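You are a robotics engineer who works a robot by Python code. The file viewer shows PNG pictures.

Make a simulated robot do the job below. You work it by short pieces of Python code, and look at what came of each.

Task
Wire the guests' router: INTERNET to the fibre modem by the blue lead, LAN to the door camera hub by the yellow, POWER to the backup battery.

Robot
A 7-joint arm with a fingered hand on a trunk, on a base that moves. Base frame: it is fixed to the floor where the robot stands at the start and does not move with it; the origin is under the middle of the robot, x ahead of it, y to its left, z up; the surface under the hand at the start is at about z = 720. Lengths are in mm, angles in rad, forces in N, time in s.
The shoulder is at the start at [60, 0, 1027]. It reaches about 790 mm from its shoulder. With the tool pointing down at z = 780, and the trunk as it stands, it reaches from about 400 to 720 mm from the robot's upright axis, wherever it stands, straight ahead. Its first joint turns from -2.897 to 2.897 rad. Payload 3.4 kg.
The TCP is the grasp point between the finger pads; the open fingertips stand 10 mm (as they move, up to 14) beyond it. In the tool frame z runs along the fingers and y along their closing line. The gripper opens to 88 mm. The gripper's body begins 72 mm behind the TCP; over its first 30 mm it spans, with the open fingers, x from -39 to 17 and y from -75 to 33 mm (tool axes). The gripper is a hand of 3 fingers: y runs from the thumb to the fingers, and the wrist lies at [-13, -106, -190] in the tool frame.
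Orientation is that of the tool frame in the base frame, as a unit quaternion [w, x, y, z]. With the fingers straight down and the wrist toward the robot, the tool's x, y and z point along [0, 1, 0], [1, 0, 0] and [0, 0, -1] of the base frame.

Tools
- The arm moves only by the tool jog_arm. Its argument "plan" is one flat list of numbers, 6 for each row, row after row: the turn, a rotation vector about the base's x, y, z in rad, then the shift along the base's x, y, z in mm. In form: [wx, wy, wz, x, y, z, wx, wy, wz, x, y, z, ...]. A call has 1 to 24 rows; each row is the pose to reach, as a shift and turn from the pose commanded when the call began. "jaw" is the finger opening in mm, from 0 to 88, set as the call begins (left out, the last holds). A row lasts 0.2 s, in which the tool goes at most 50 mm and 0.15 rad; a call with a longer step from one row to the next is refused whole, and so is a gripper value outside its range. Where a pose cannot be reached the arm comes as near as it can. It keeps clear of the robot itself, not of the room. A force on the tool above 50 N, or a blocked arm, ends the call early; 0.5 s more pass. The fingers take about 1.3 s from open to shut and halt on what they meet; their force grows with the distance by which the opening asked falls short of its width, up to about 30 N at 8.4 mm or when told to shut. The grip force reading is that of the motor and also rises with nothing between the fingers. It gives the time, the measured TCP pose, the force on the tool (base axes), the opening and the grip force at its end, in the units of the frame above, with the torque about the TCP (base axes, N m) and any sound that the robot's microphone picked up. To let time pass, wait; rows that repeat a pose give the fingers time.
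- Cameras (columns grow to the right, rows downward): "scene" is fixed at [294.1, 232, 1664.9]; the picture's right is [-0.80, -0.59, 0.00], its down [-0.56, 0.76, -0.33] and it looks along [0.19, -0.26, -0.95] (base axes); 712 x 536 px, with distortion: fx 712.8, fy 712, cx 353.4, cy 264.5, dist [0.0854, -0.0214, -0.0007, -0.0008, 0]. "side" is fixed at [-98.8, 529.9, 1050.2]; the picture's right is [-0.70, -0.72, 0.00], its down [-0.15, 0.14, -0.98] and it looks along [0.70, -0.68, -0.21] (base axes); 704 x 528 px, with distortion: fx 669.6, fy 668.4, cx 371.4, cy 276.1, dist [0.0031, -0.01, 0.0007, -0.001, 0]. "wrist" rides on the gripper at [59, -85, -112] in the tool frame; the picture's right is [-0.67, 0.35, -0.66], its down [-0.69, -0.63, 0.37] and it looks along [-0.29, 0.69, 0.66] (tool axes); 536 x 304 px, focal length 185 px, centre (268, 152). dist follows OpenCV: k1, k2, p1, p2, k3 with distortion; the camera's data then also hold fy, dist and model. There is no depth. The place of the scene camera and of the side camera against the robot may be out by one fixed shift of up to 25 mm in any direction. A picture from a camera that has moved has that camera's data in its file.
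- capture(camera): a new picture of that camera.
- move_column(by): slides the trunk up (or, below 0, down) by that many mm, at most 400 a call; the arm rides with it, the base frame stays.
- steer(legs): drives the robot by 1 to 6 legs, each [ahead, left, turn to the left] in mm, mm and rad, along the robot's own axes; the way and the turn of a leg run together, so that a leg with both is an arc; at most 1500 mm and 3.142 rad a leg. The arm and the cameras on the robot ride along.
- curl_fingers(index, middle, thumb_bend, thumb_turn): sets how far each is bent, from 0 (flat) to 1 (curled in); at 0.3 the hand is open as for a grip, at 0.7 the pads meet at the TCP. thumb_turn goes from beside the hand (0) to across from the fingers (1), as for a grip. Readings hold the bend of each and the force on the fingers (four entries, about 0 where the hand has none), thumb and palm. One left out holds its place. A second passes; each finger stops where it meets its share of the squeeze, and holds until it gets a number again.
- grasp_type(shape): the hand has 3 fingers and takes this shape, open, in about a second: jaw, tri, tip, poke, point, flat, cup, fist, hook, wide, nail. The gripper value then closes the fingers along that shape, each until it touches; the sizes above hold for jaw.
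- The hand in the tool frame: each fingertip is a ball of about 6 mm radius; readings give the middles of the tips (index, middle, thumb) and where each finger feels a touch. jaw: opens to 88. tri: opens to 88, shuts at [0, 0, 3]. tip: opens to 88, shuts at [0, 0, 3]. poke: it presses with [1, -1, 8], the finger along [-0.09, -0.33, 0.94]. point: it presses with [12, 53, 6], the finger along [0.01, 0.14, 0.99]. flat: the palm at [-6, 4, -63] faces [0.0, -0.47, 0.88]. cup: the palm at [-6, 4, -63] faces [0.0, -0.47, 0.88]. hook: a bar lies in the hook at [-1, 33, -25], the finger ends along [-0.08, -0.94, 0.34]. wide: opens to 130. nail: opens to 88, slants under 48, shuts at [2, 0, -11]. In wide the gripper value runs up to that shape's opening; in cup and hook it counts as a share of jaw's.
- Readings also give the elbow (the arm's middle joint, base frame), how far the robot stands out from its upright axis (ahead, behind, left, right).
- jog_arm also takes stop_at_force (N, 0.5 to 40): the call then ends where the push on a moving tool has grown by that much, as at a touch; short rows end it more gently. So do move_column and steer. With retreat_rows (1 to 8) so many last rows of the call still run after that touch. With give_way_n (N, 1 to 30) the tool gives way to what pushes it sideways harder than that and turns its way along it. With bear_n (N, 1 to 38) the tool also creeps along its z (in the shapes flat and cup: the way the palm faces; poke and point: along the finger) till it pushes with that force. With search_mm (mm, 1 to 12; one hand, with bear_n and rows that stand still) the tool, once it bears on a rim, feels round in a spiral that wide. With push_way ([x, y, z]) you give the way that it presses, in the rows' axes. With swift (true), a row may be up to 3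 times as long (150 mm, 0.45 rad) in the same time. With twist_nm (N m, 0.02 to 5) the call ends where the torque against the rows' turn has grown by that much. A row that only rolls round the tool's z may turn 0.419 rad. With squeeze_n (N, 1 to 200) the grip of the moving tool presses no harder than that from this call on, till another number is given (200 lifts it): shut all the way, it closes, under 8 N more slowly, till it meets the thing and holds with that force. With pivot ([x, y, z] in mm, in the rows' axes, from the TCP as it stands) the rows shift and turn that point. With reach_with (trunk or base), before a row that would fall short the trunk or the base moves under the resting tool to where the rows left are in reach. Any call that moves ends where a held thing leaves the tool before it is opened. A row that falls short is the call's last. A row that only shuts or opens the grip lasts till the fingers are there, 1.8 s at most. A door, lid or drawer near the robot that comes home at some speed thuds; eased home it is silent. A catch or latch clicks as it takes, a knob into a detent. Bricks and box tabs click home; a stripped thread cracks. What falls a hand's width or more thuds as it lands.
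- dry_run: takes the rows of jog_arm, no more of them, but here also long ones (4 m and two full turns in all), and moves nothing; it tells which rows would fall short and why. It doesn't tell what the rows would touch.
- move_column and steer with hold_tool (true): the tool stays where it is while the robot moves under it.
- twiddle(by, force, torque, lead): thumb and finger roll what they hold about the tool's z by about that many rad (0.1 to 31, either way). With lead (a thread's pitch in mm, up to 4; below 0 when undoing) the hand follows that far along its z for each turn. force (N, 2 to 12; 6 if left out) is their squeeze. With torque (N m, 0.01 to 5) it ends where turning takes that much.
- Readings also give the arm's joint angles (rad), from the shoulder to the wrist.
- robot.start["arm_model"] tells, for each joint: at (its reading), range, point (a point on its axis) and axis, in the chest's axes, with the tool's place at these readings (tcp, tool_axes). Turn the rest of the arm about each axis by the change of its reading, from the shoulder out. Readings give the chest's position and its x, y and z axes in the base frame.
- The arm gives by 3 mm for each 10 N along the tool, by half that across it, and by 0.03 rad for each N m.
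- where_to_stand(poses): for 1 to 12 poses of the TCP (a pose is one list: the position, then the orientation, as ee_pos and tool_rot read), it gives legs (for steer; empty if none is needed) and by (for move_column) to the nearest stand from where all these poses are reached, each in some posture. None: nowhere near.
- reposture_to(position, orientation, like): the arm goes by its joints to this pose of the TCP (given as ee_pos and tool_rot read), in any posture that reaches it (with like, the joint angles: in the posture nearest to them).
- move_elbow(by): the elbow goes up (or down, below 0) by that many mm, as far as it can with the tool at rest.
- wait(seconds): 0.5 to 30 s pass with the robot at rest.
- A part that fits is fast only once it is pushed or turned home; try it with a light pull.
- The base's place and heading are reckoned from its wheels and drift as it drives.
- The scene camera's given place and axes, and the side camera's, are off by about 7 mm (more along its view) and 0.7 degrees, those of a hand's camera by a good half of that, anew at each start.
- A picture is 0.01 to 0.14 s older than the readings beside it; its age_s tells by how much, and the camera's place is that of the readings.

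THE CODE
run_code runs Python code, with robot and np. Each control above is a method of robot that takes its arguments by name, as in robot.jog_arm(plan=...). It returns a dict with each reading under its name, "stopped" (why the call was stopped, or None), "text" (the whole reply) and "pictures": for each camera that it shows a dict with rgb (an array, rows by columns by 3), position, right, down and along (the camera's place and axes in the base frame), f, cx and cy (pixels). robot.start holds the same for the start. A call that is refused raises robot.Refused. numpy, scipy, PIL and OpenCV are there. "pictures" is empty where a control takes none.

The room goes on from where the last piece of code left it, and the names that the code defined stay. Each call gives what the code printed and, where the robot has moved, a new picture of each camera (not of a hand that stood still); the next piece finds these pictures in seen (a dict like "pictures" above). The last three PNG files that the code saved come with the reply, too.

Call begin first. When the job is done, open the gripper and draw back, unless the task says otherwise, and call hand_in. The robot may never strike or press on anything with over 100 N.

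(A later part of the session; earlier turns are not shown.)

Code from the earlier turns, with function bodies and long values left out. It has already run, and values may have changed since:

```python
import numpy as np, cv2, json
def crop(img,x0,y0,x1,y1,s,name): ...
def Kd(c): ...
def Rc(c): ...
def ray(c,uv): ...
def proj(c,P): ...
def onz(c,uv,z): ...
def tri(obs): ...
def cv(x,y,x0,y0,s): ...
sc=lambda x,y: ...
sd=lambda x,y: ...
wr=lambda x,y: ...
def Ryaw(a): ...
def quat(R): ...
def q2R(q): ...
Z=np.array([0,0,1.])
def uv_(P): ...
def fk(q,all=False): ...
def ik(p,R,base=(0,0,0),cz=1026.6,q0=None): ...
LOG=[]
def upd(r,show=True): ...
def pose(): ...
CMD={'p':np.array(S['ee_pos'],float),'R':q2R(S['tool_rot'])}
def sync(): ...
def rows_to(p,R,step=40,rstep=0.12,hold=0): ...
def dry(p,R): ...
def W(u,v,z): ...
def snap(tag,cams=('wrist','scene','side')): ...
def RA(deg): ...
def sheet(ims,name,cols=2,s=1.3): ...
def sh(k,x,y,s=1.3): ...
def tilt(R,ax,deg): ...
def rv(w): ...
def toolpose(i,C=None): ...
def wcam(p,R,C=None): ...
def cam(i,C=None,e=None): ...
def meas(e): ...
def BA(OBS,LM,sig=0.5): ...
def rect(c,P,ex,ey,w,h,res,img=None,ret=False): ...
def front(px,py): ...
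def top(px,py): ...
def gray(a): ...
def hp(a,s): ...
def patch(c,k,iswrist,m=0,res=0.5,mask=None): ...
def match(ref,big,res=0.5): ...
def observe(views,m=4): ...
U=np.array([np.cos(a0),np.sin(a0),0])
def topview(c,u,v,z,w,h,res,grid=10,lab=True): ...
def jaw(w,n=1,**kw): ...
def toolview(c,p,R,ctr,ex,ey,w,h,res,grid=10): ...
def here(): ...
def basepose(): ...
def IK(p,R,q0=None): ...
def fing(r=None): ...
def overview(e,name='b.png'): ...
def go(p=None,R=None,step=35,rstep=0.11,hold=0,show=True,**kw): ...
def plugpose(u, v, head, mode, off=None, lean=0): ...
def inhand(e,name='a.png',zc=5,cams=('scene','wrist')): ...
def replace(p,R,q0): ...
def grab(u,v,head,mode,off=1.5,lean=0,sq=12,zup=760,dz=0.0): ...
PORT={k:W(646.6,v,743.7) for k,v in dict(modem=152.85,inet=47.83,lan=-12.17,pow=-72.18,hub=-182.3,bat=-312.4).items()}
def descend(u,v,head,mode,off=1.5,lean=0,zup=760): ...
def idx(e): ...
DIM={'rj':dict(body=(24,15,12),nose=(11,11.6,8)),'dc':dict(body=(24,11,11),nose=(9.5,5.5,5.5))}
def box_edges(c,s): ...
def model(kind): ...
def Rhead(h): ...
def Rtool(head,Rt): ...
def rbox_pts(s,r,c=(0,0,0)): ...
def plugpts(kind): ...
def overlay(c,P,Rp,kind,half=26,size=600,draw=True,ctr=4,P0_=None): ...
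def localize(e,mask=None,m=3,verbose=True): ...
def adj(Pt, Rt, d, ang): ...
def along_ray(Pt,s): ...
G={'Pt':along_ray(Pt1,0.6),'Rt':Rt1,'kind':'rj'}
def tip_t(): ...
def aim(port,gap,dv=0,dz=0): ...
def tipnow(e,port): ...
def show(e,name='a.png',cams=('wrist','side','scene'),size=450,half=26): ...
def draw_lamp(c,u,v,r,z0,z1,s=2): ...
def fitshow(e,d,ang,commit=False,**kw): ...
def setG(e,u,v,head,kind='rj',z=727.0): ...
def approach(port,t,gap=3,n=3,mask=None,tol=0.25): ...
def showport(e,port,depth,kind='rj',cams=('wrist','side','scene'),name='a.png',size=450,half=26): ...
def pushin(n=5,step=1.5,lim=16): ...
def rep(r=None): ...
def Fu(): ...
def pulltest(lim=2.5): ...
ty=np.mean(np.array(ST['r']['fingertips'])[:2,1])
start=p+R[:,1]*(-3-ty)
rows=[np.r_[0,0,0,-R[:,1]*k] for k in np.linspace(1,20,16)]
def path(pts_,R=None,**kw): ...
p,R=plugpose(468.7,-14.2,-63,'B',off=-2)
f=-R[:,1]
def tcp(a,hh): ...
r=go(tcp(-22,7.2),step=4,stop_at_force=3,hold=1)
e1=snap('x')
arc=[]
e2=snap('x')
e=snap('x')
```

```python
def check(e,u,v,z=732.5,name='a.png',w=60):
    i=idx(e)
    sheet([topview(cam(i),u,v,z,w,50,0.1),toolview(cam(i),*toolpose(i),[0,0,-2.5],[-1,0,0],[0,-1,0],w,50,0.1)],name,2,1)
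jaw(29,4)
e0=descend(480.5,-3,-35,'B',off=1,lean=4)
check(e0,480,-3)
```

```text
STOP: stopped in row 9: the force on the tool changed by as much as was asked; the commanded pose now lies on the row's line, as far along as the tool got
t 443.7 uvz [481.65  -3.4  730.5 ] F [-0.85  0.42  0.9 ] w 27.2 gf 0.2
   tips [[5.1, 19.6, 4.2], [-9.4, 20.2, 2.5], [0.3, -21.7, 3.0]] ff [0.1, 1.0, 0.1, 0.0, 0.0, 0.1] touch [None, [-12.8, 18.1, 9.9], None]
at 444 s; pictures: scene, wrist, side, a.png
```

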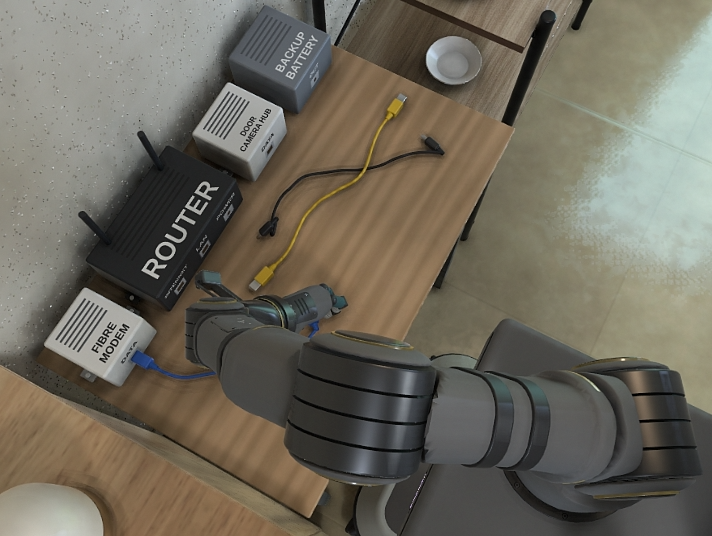

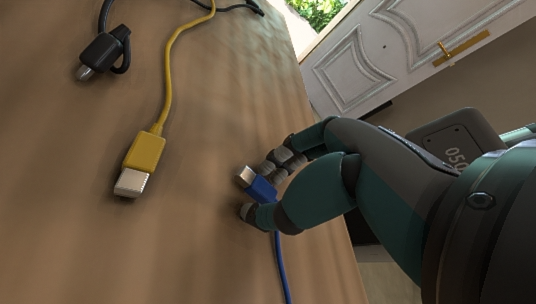

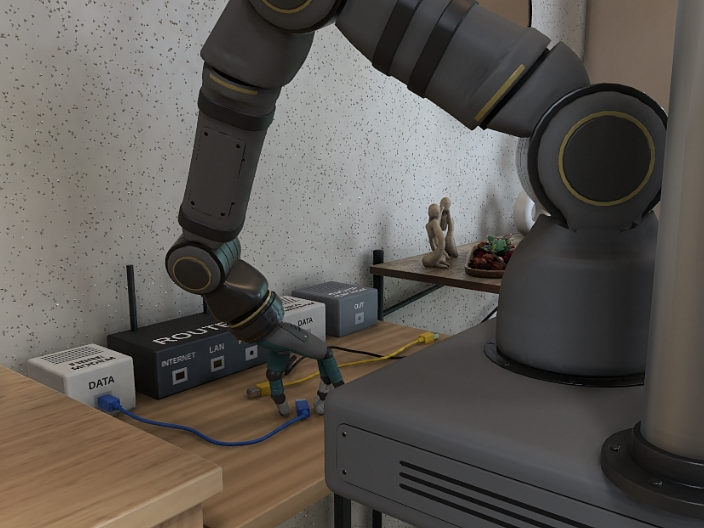

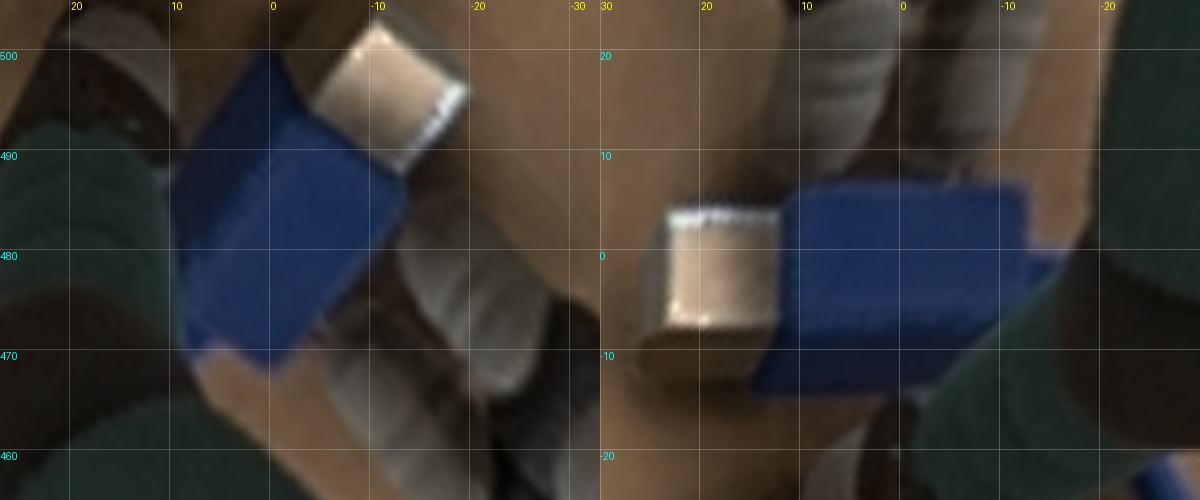

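```python
setG(e0,481,-2.3,-36)
r=jaw(0,4,squeeze_n=12);rep();fing()
go(CMD['p']+20*Z,step=3,show=False)
go(W(540,25,765),Rtool(0,G['Rt']),step=8,rstep=0.07,show=False)
go(W(580,45,770),Rtool(35,G['Rt']),step=8,rstep=0.07,hold=2);fing()
e=snap('side-on');localize(e)
fitshow(e,[0,0,0],[0,0,0],cams=('wrist','side'),size=620)
```

```text
Pt [-0.3  -0.37  3.12]
t 445.5 uvz [482.02  -3.65 730.9 ] F [-0.11 -0.38  1.58] w 6.0 gf 11.8
   tips [[5.2, 9.8, 3.4], [-9.7, 9.3, 2.7], [0.0, -13.7, 3.3]] ff [9.6, 3.3, 0.1, 0.0, 12.9, 0.0] touch [[5.0, 5.2, 4.6], [-10.6, 6.8, 2.6], [-0.1, -8.3, 3.1]]
t 451.9 uvz [579.3   45.87 769.6 ] F [-0.39  0.63 -0.01] w 6.6 gf 11.9
   tips [[5.2, 9.8, 3.4], [-9.7, 9.3, 2.7], [0.0, -13.7, 3.3]] ff [9.9, 3.4, 0.1, 0.1, 13.4, 0.1] touch [[4.9, 5.8, 4.2], [-10.2, 5.9, 2.9], [0.8, -8.6, 2.5]]
loc ['inet', 'tinet', 'lan', 'tlan', 'r1', 'r2', 'r3'] d [-0.25 -0.38  0.24] [-0.27  0.07 -1.  ] res 0.15340703340791606
at 452 s; pictures: scene, wrist, side, a.png
```

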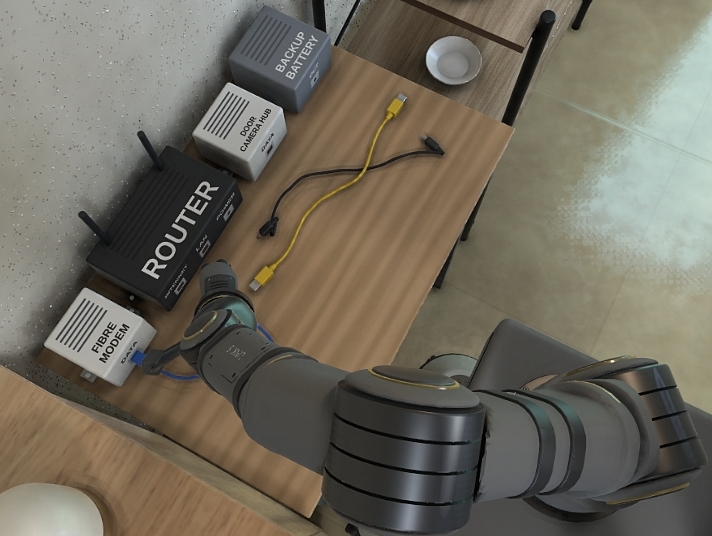

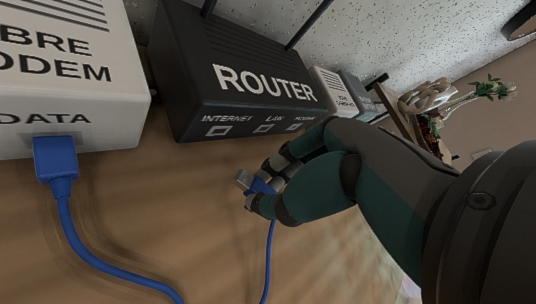

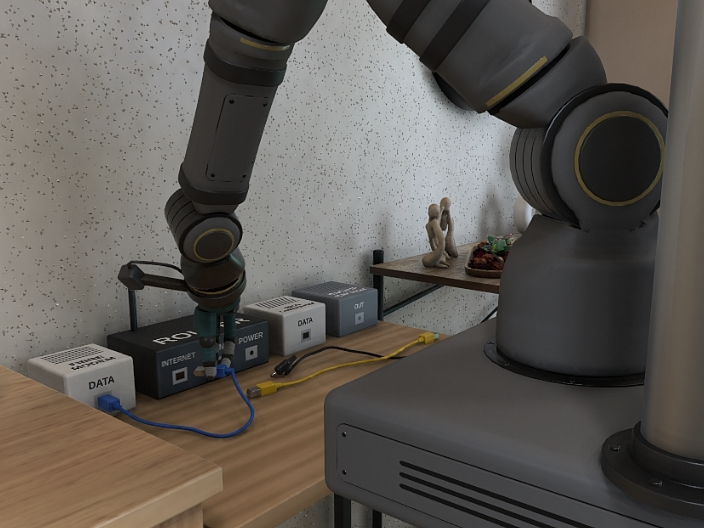

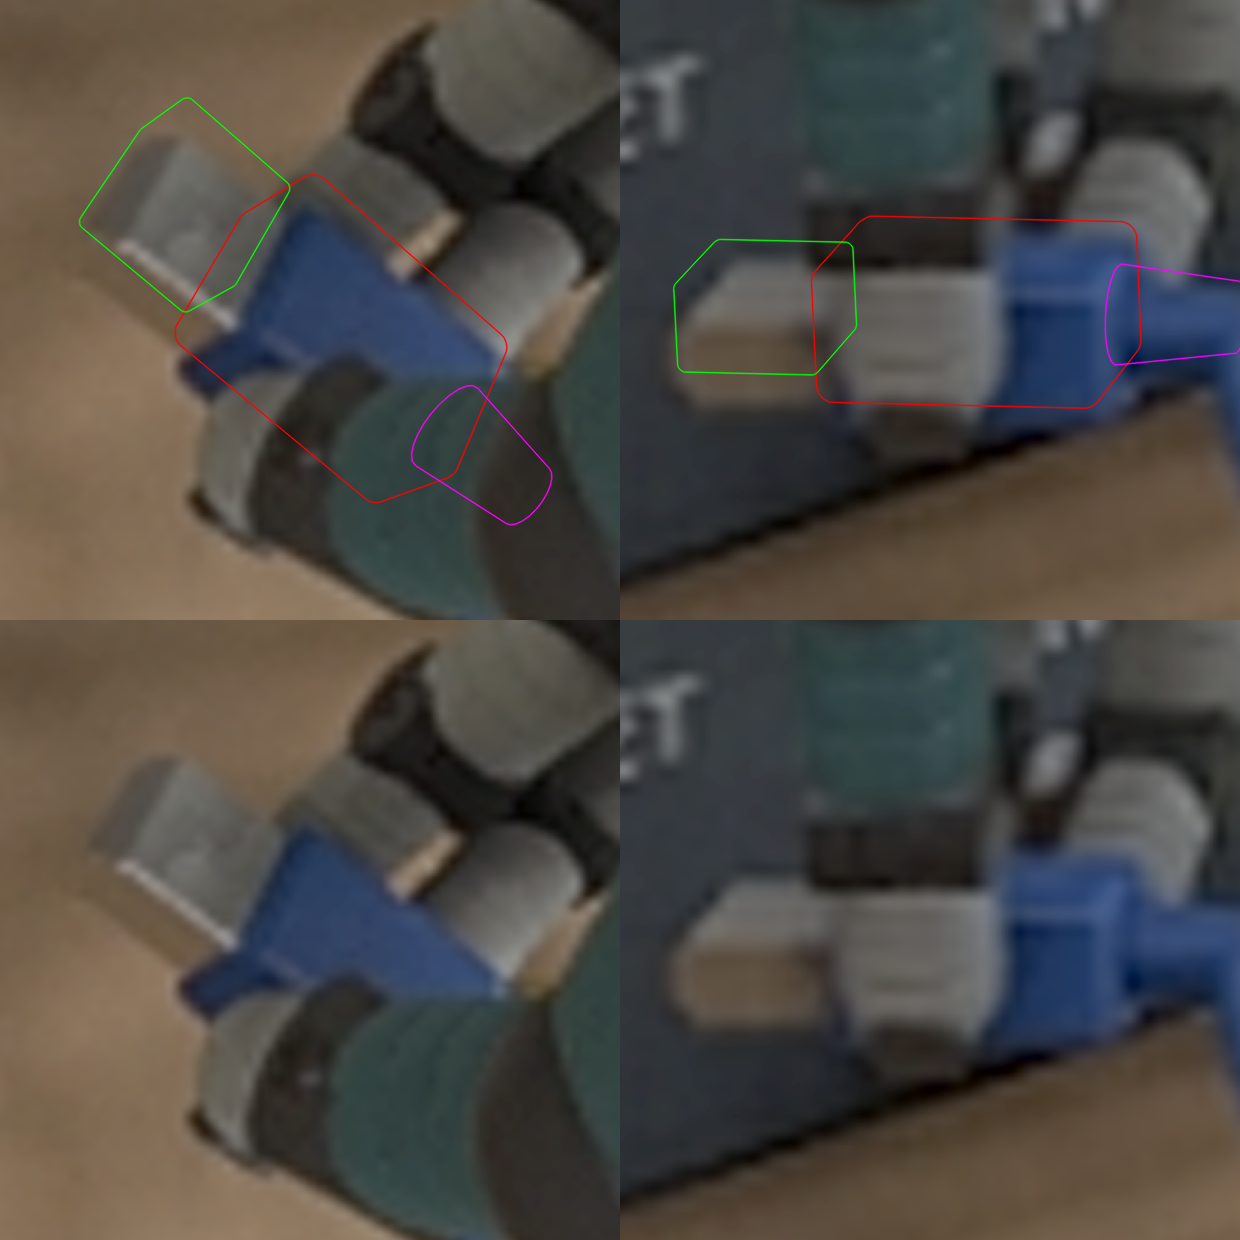

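```python
fitshow(e,[-0.9,0.8,-1.5],[0,2,0],cams=('wrist','side'),size=620)
```

```text
at 452 s; pictures: a.png
```

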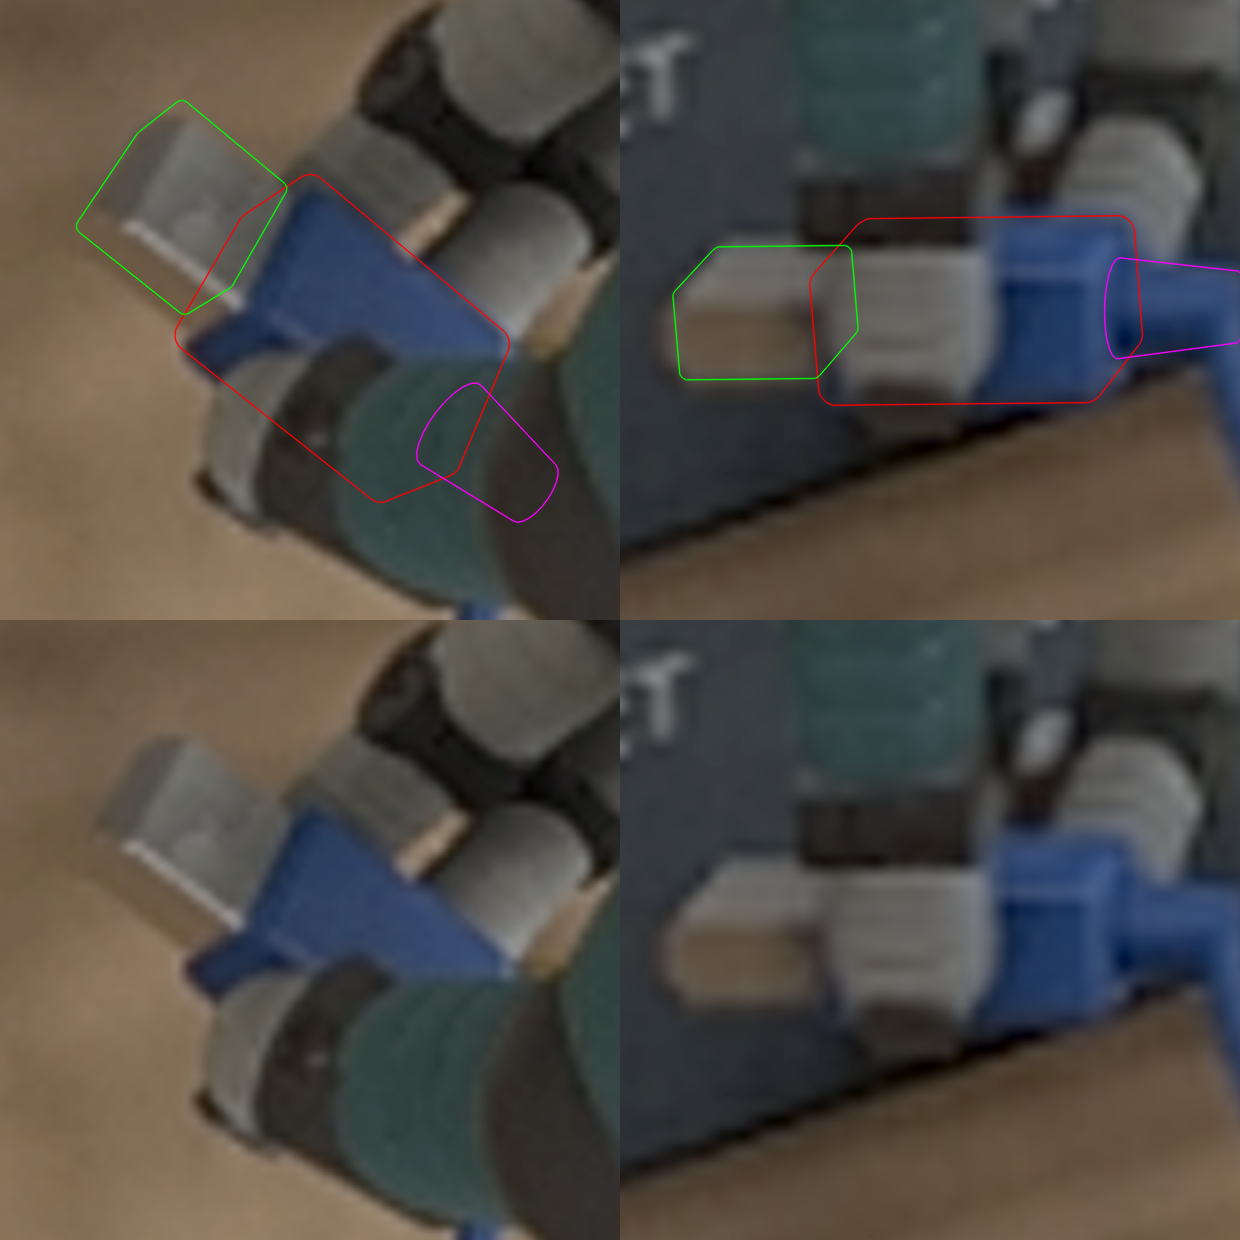

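```python
fitshow(e,[-1.3,1.3,-1.6],[0,2,0.5],commit=True)
p,R=aim('inet',32);go(p,R,step=5,rstep=0.06,hold=2,stop_at_force=4);fing()
e=snap('pre');localize(e);t=tipnow(e,'inet');show(e)
```

```text
t 454.9 uvz [591.63  46.85 749.4 ] F [-0.54 -0.09  0.24] w 7.6 gf 12.1
   tips [[5.2, 9.8, 3.4], [-9.7, 9.3, 2.7], [0.0, -13.7, 3.3]] ff [9.3, 3.5, 0.0, 0.0, 13.0, 0.0] touch [[5.3, 5.8, 4.0], [-9.8, 5.8, 3.2], [0.1, -10.0, 2.9]]
loc ['r1', 'r2', 'r3'] d [ 0.29 -0.28 -0.12] [0.06 0.08 0.56] res 0.04536746591097085
tip-port uvz [-32.     1.02   0.39] rpy deg [-0.22  0.27  0.4 ]
at 455 s; pictures: scene, wrist, side, a.png
```

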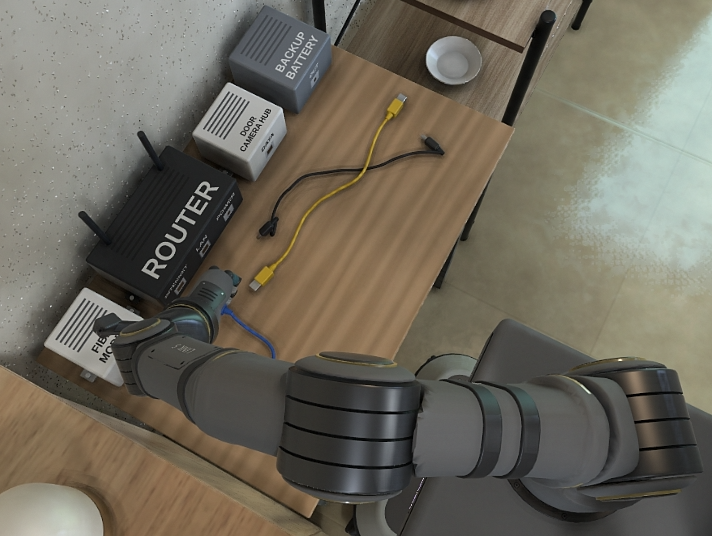

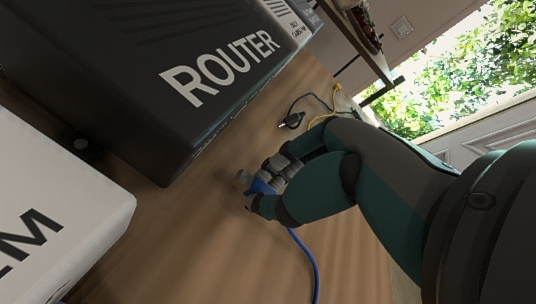

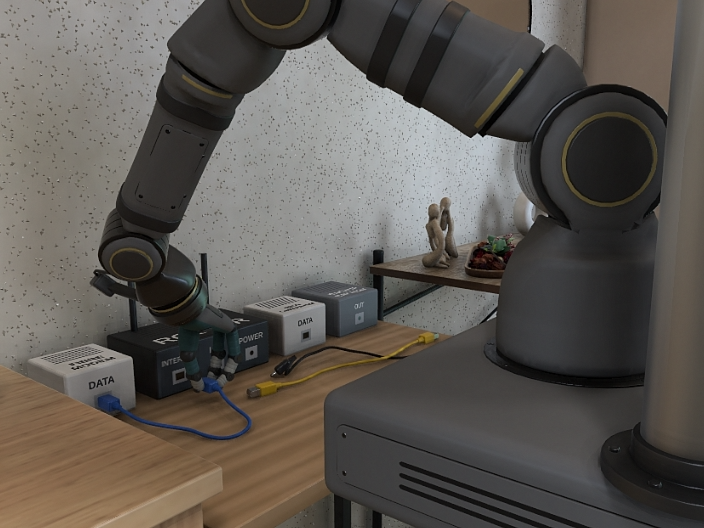

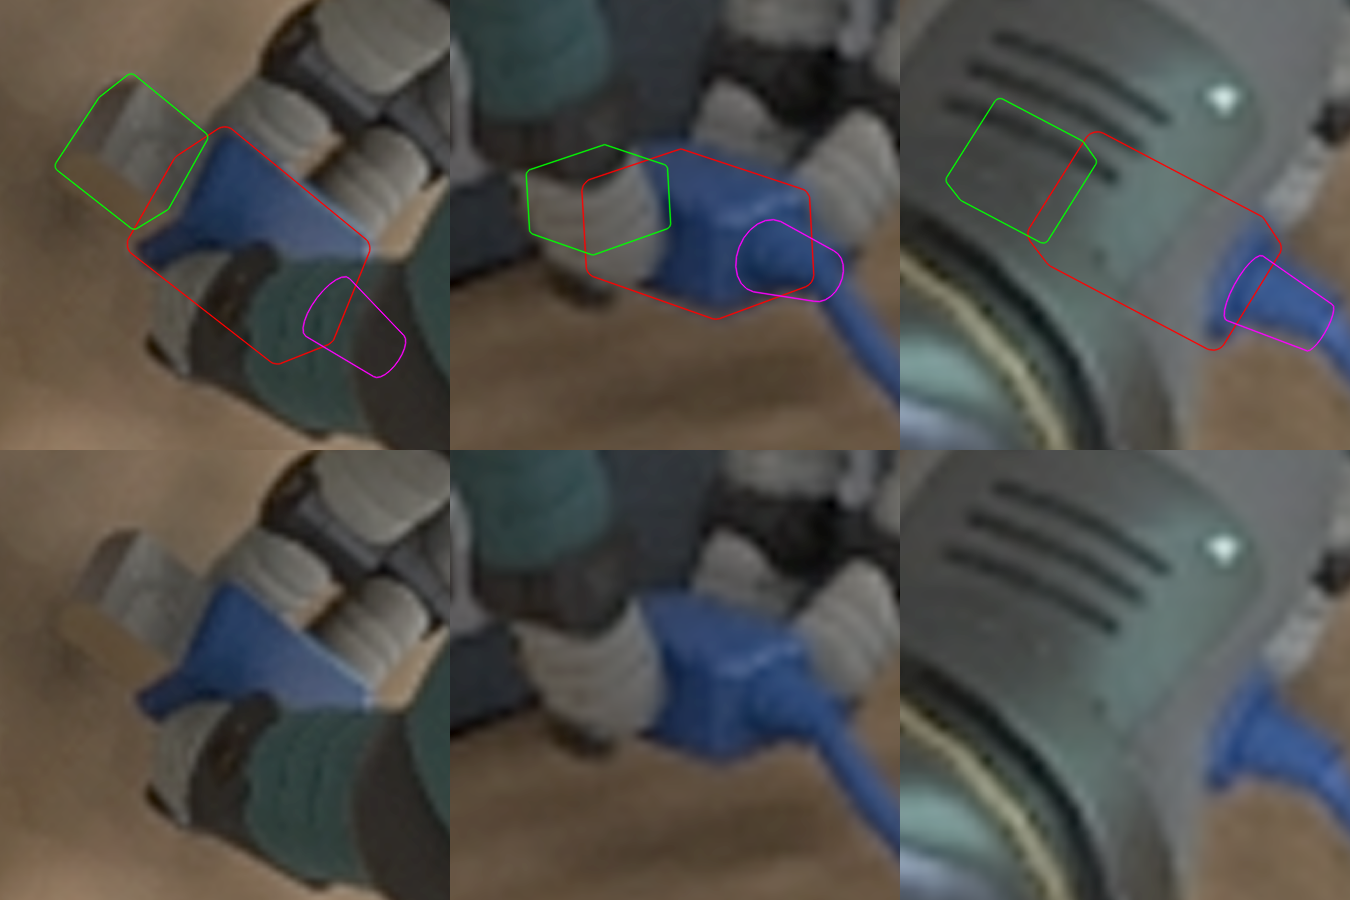

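```python
G['Pt']=along_ray(G['Pt'],-0.5)
t=tipnow(e,'inet')
def enter(port,t,mask=None,umax=633.5):
    e,t=approach(port,t,mask=mask)
    if t is None: return None
    for k in range(9):
        r=go(CMD['p']+2*U,step=1,hold=2,stop_at_force=7)
        if r['stopped'] or Fu()<-6.5 or here()[0]>umax-1: break
    fing()
    e=snap('in');localize(e,mask=mask);t=tipnow(e,port);show(e);return e
e=enter('inet',t)
```

```text
tip-port uvz [-31.85   1.29   0.78] rpy deg [-0.22  0.27  0.4 ]
loc ['r1', 'r2', 'r3'] d [ 0.38 -0.23  0.14] [ 0.17  0.03 -1.03] res 0.04905684407577837
tip-port uvz [-3.32 -1.67 -0.15] rpy deg [-0.21  0.31  0.45]
loc ['r1', 'r2', 'r3'] d [ 0.71 -0.29 -0.78] [ 0.74  0.26 -0.01] res 0.07738866237377806
tip-port uvz [-2.99  0.81 -0.29] rpy deg [-0.15  0.29  0.43]
loc ['r1', 'r2', 'r3'] d [ 0.74 -0.32 -0.75] [ 0.76  0.25 -0.07] res 0.0618803616354171
tip-port uvz [-2.57  0.55  0.23] rpy deg [-0.14  0.28  0.43]
t 459.8 uvz [624.07  45.77 747.8 ] F [-0.09  0.11 -0.12] w 6.2 gf 11.9
t 460.9 uvz [624.63  45.39 749.1 ] F [-0.59 -0.42 -0.48] w 6.7 gf 11.7
t 461.9 uvz [626.39  44.95 749.1 ] F [-2.72 -1.28  0.29] w 6.7 gf 12.1
t 462.9 uvz [628.54  45.98 748.2 ] F [-3.96 -2.38  0.62] w 6.8 gf 11.9
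t 463.9 uvz [629.26  44.57 749.2 ] F [-5.67 -3.13  0.4 ] w 6.6 gf 12.4
t 464.9 uvz [631.24  44.31 748.5 ] F [-4.54 -2.32  0.14] w 6.6 gf 12.1
t 466.0 uvz [632.39  45.37 749.2 ] F [-7.11 -2.23 -0.12] w 6.5 gf 12.0
   tips [[5.2, 9.8, 3.4], [-9.4, 11.1, 2.5], [-1.6, -12.8, 2.5]] ff [10.3, 3.7, 0.1, 0.1, 12.4, 0.0] touch [[4.8, 6.2, 3.8], [-9.9, 7.4, 3.1], [-0.1, -9.2, 3.0]]
loc ['r2', 'r3'] d [ 0.57  0.05 -0.03] [-0.08  0.09  0.07] res 0.01919910611059095
tip-port uvz [ 8.33 -0.28  0.24] rpy deg [-0.33  0.53  0.36]
at 466 s; pictures: scene, wrist, side, a.png
```

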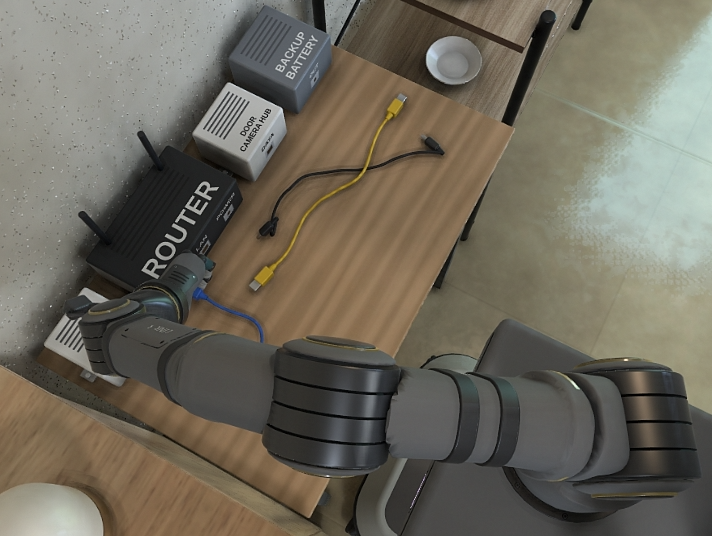

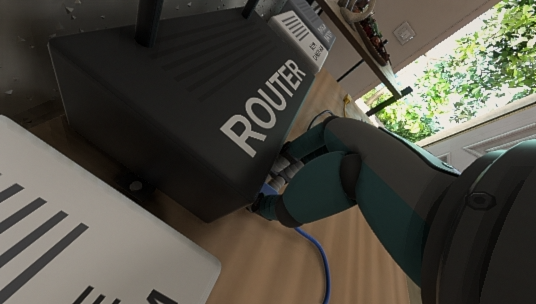

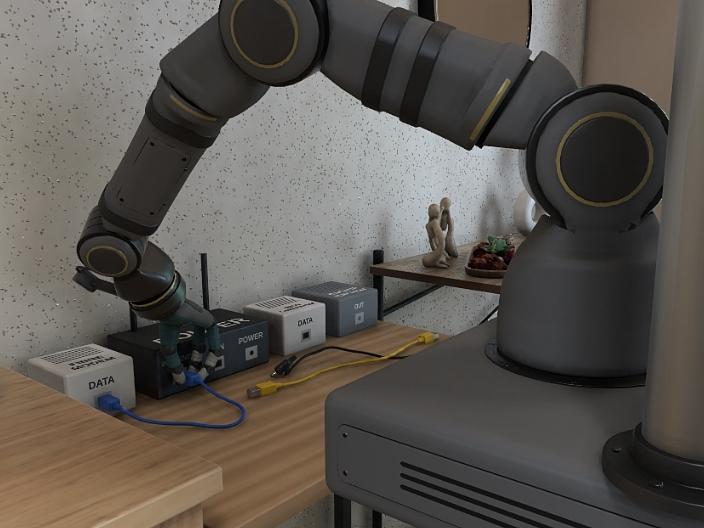

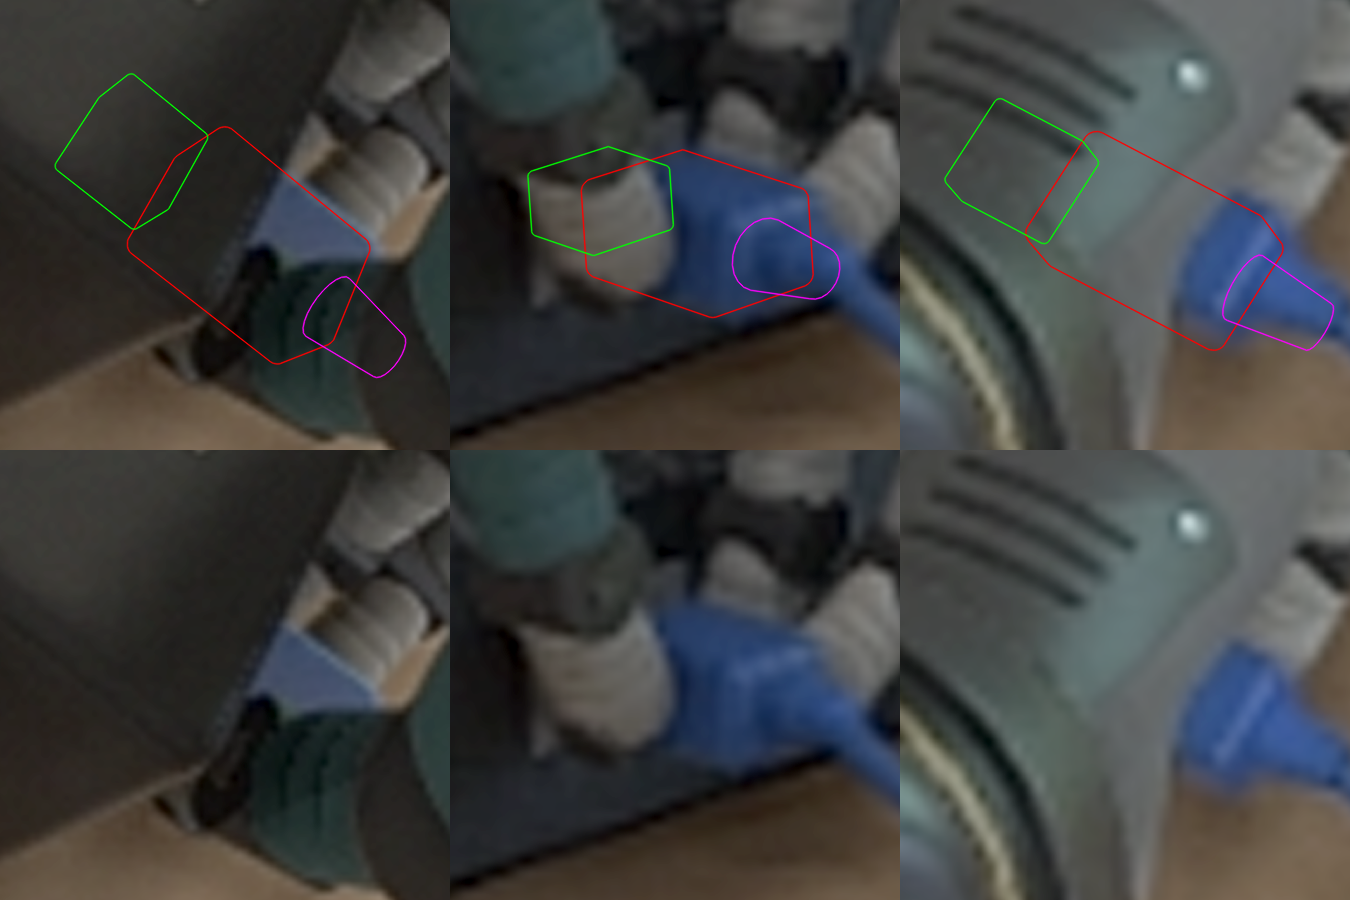

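```python
def regrip(port,utcp,kind='rj',depth=7,mask=None,cams=('wrist','side','scene')):
    while Fu()<-2.5: go(CMD['p']-1.2*U,hold=2,show=False)
    jaw(24 if kind=='rj' else 21,4)
    go(CMD['p']+(utcp-here()[0])*U,step=2,hold=2,stop_at_force=4)
    e=snap('in');localize(e,mask=mask);print('tcp-port',uv_(toolpose(idx(e))[0]-PORT[port]));showport(e,port,depth,kind,cams=cams);return e
e=regrip('inet',624.3)
```

```text
t 472.0 uvz [622.82  46.94 746.5 ] F [0.4  0.24 0.45] w 22.7 gf 0.0
loc ['r1', 'r2', 'r3'] d [ 0.59 -0.38  0.48] [-0.06 -0.01 -0.38] res 0.03703121089603201
tcp-port [-23.33  -1.96   3.8 ]
at 472 s; pictures: scene, wrist, side, a.png
```

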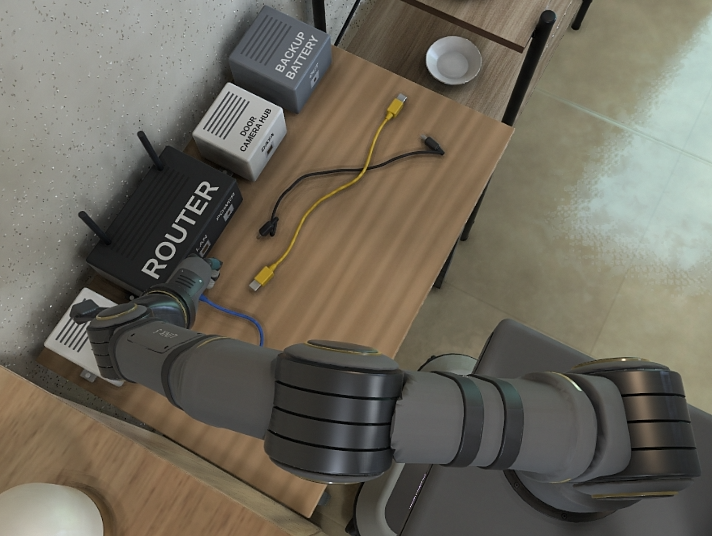

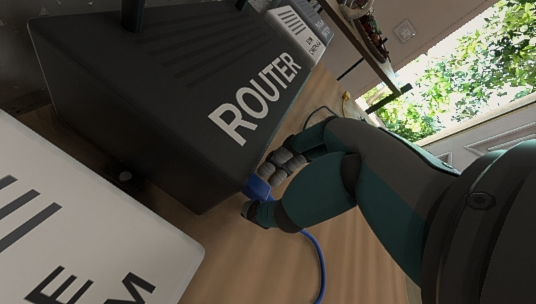

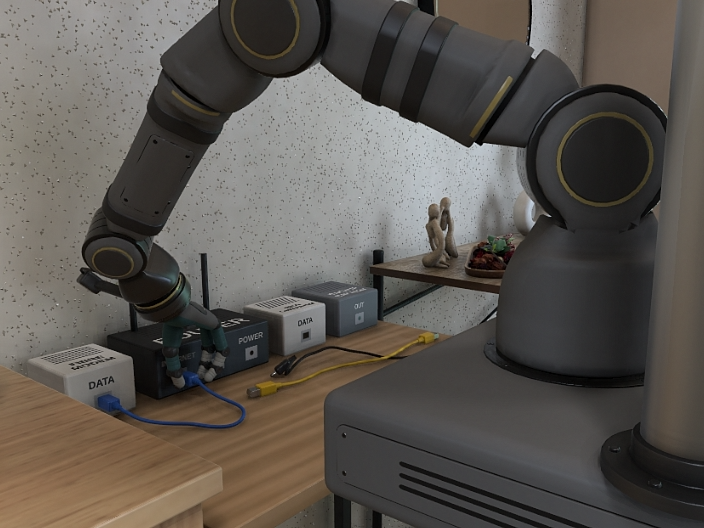

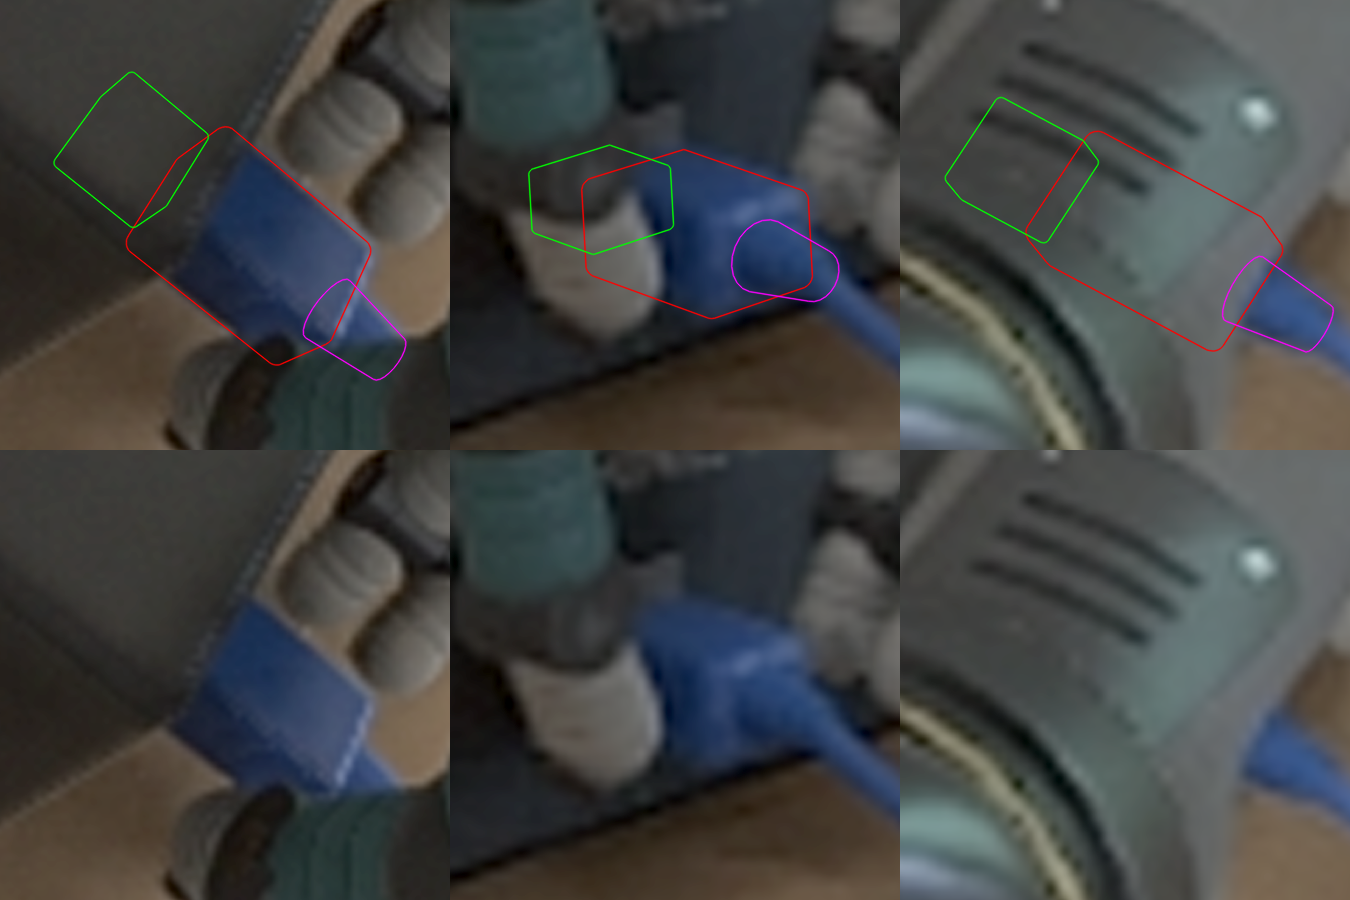

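```python
def pushhome(n=12,step=1.5,lim=20,after=15,umax=634.5):
    snapped=False
    for k in range(n):
        r=go(CMD['p']+step*U,step=step/2,hold=2,stop_at_force=12,show=False);rep(r)
        if 'heard' in r['text']: snapped=True
        if r['stopped'] or -Fu()>(after if snapped else lim) or here()[0]>umax: break
    fing();return snapped
_go=go
def go(*a,**k):
    import io,contextlib
    b=io.StringIO()
    with contextlib.redirect_stdout(b): r=_go(*a,**k)
    out=[l for l in b.getvalue().split('\n') if l and not (l.startswith('!! off') and np.linalg.norm(r['wrist_force'])>5)]
    if out: print('\n'.join(out))
    return r
go(CMD['p']+W(0.3,1.5,0),hold=1)
r=jaw(0,4,squeeze_n=15);rep();fing()
print('snapped',pushhome())
e=snap('in');localize(e);showport(e,'inet',12)
```

```text
t 472.6 uvz [623.46  47.26 748.8 ] F [-0.58  0.18 -0.1 ] w 22.7 gf 0.0
t 474.0 uvz [623.44  47.06 749.  ] F [ 0.   -0.34  0.05] w 6.6 gf 10.9
   tips [[4.6, 11.1, 3.3], [-9.2, 10.1, 3.5], [0.0, -11.7, 2.0]] ff [9.3, 2.5, 0.0, 0.0, 11.0, 0.0] touch [[5.2, 7.2, 3.5], [-5.9, 6.3, 4.6], [0.2, -7.5, 4.1]]
t 475.0 uvz [625.    46.65 748.9 ] F [-4.3  -2.    0.87] w 7.0 gf 15.0
t 476.0 uvz [624.66  46.39 747.5 ] F [-8.09 -1.69  0.57] w 7.0 gf 14.7
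t 477.0 uvz [624.67  46.49 747.5 ] F [-8.84 -2.29  0.78] w 7.0 gf 14.8
t 478.0 uvz [626.07  45.6  748.4 ] F [-11.37  -2.21   0.64] w 7.1 gf 15.2
t 479.0 uvz [626.2   48.11 748.3 ] F [-13.3   -2.48   0.64] w 7.1 gf 15.0
t 480.0 uvz [629.7   46.33 748.5 ] F [-9.68 -1.7   0.63] w 7.1 gf 15.2 heard: snap
t 481.0 uvz [628.87  45.43 748.5 ] F [-14.41  -3.77   1.11] w 6.3 gf 14.9
t 482.2 uvz [632.34  46.48 747.6 ] F [-10.17  -1.04   1.43] w 6.7 gf 15.3
t 483.2 uvz [632.72  46.33 747.8 ] F [-14.1   -1.64   0.04] w 7.1 gf 14.3
t 484.2 uvz [634.07  47.36 747.  ] F [-15.88  -1.51   0.04] w 7.1 gf 15.0
   tips [[3.7, 9.7, 3.4], [-9.0, 9.9, 3.0], [-0.9, -11.9, 3.1]] ff [11.7, 5.0, 0.1, 0.0, 15.5, 0.0] touch [[3.9, 7.0, 4.6], [-8.7, 5.9, 3.1], [-1.4, -8.0, 2.8]]
snapped True
loc ['r2', 'r3'] d [-0.2  -0.23  0.58] [-0.23 -0.12 -0.37] res 0.03450111684190915
at 484 s; pictures: scene, wrist, side, a.png
```

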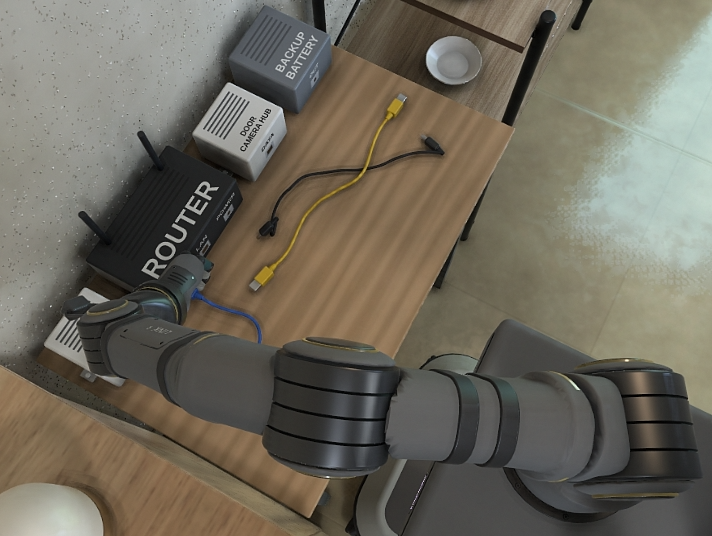

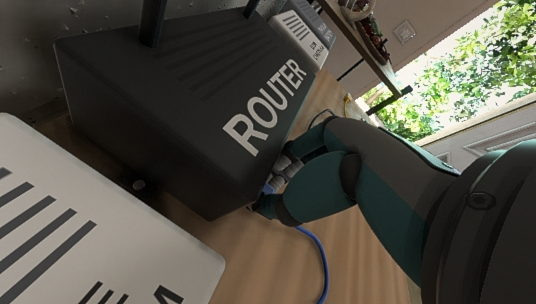

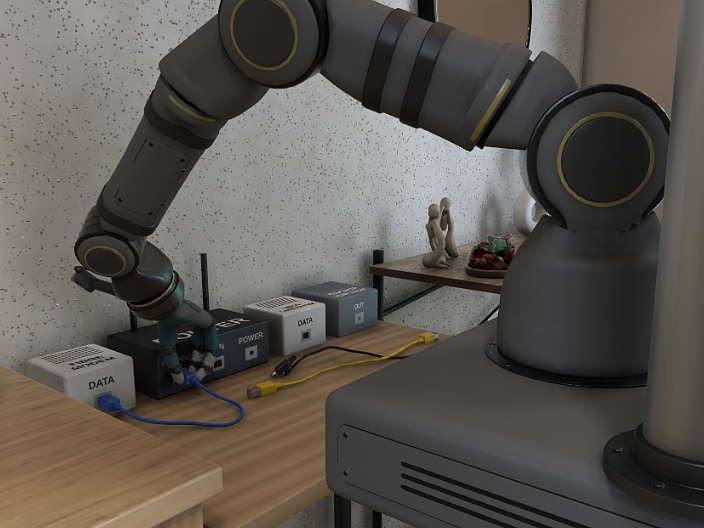

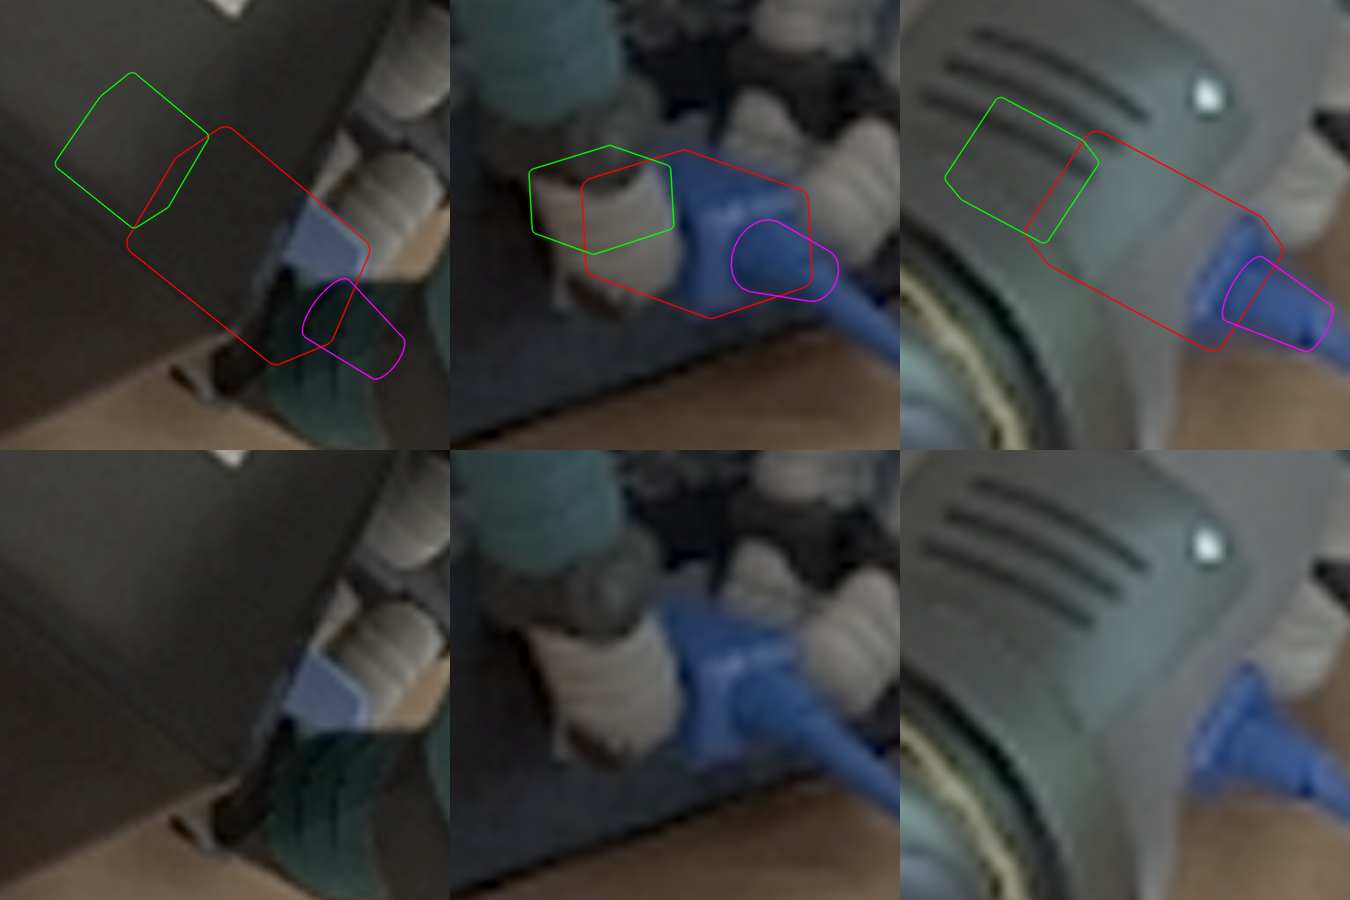

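```python
def release(port,kind='rj',mask=None,cams=('wrist','side','scene'),lim=2.5):
    for k in range(14):
        go(CMD['p']-(1.5 if Fu()<-3 else 0.8)*U,hold=2,show=False)
        if Fu()>lim: break
    rep()
    go(CMD['p']+1.0*U,hold=2,show=False)
    jaw(26 if kind=='rj' else 22,4)
    go(CMD['p']-10*U+4*Z,step=3,hold=1,stop_at_force=4,show=False)
    go(CMD['p']-15*U+25*Z,step=5,hold=2,stop_at_force=4)
    e=snap('in');localize(e,mask=mask);showport(e,port,DIM[kind]['nose'][0],kind,cams=cams);return e
e=release('inet')
go(W(580,20,820),step=12,show=False)
go(W(560,-50,800),RA(-10),step=12,hold=2)
e=snap('x');localize(e);i=idx(e)
sheet([topview(cam(i),561,-21,732.5,60,50,0.1),topview(cam('scene',e=LOG[i-1]),561,-21,732.5,60,50,0.1)],'b.png',2,1)
```

```text
t 490.6 uvz [629.42  47.27 747.5 ] F [3.99 0.19 0.12] w 6.6 gf 15.2
t 496.1 uvz [603.79  47.25 777.5 ] F [-0.21  0.05 -0.25] w 24.9 gf 0.1
loc ['r1', 'r2', 'r3', 'h1'] d [ 0.19 -0.01 -0.39] [ 0.23  0.12 -0.61] res 0.04923830969426035
t 500.7 uvz [561.03 -49.05 801.8 ] F [-0.18  0.31  0.11] w 24.9 gf 0.0
loc ['tinet', 'lan', 'tlan', 'r1', 'r2'] d [-0.48 -0.08 -0.72] [-0.32  0.28  0.28] res 0.037622794555389305
at 501 s; pictures: scene, wrist, side, a.png, b.png
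```

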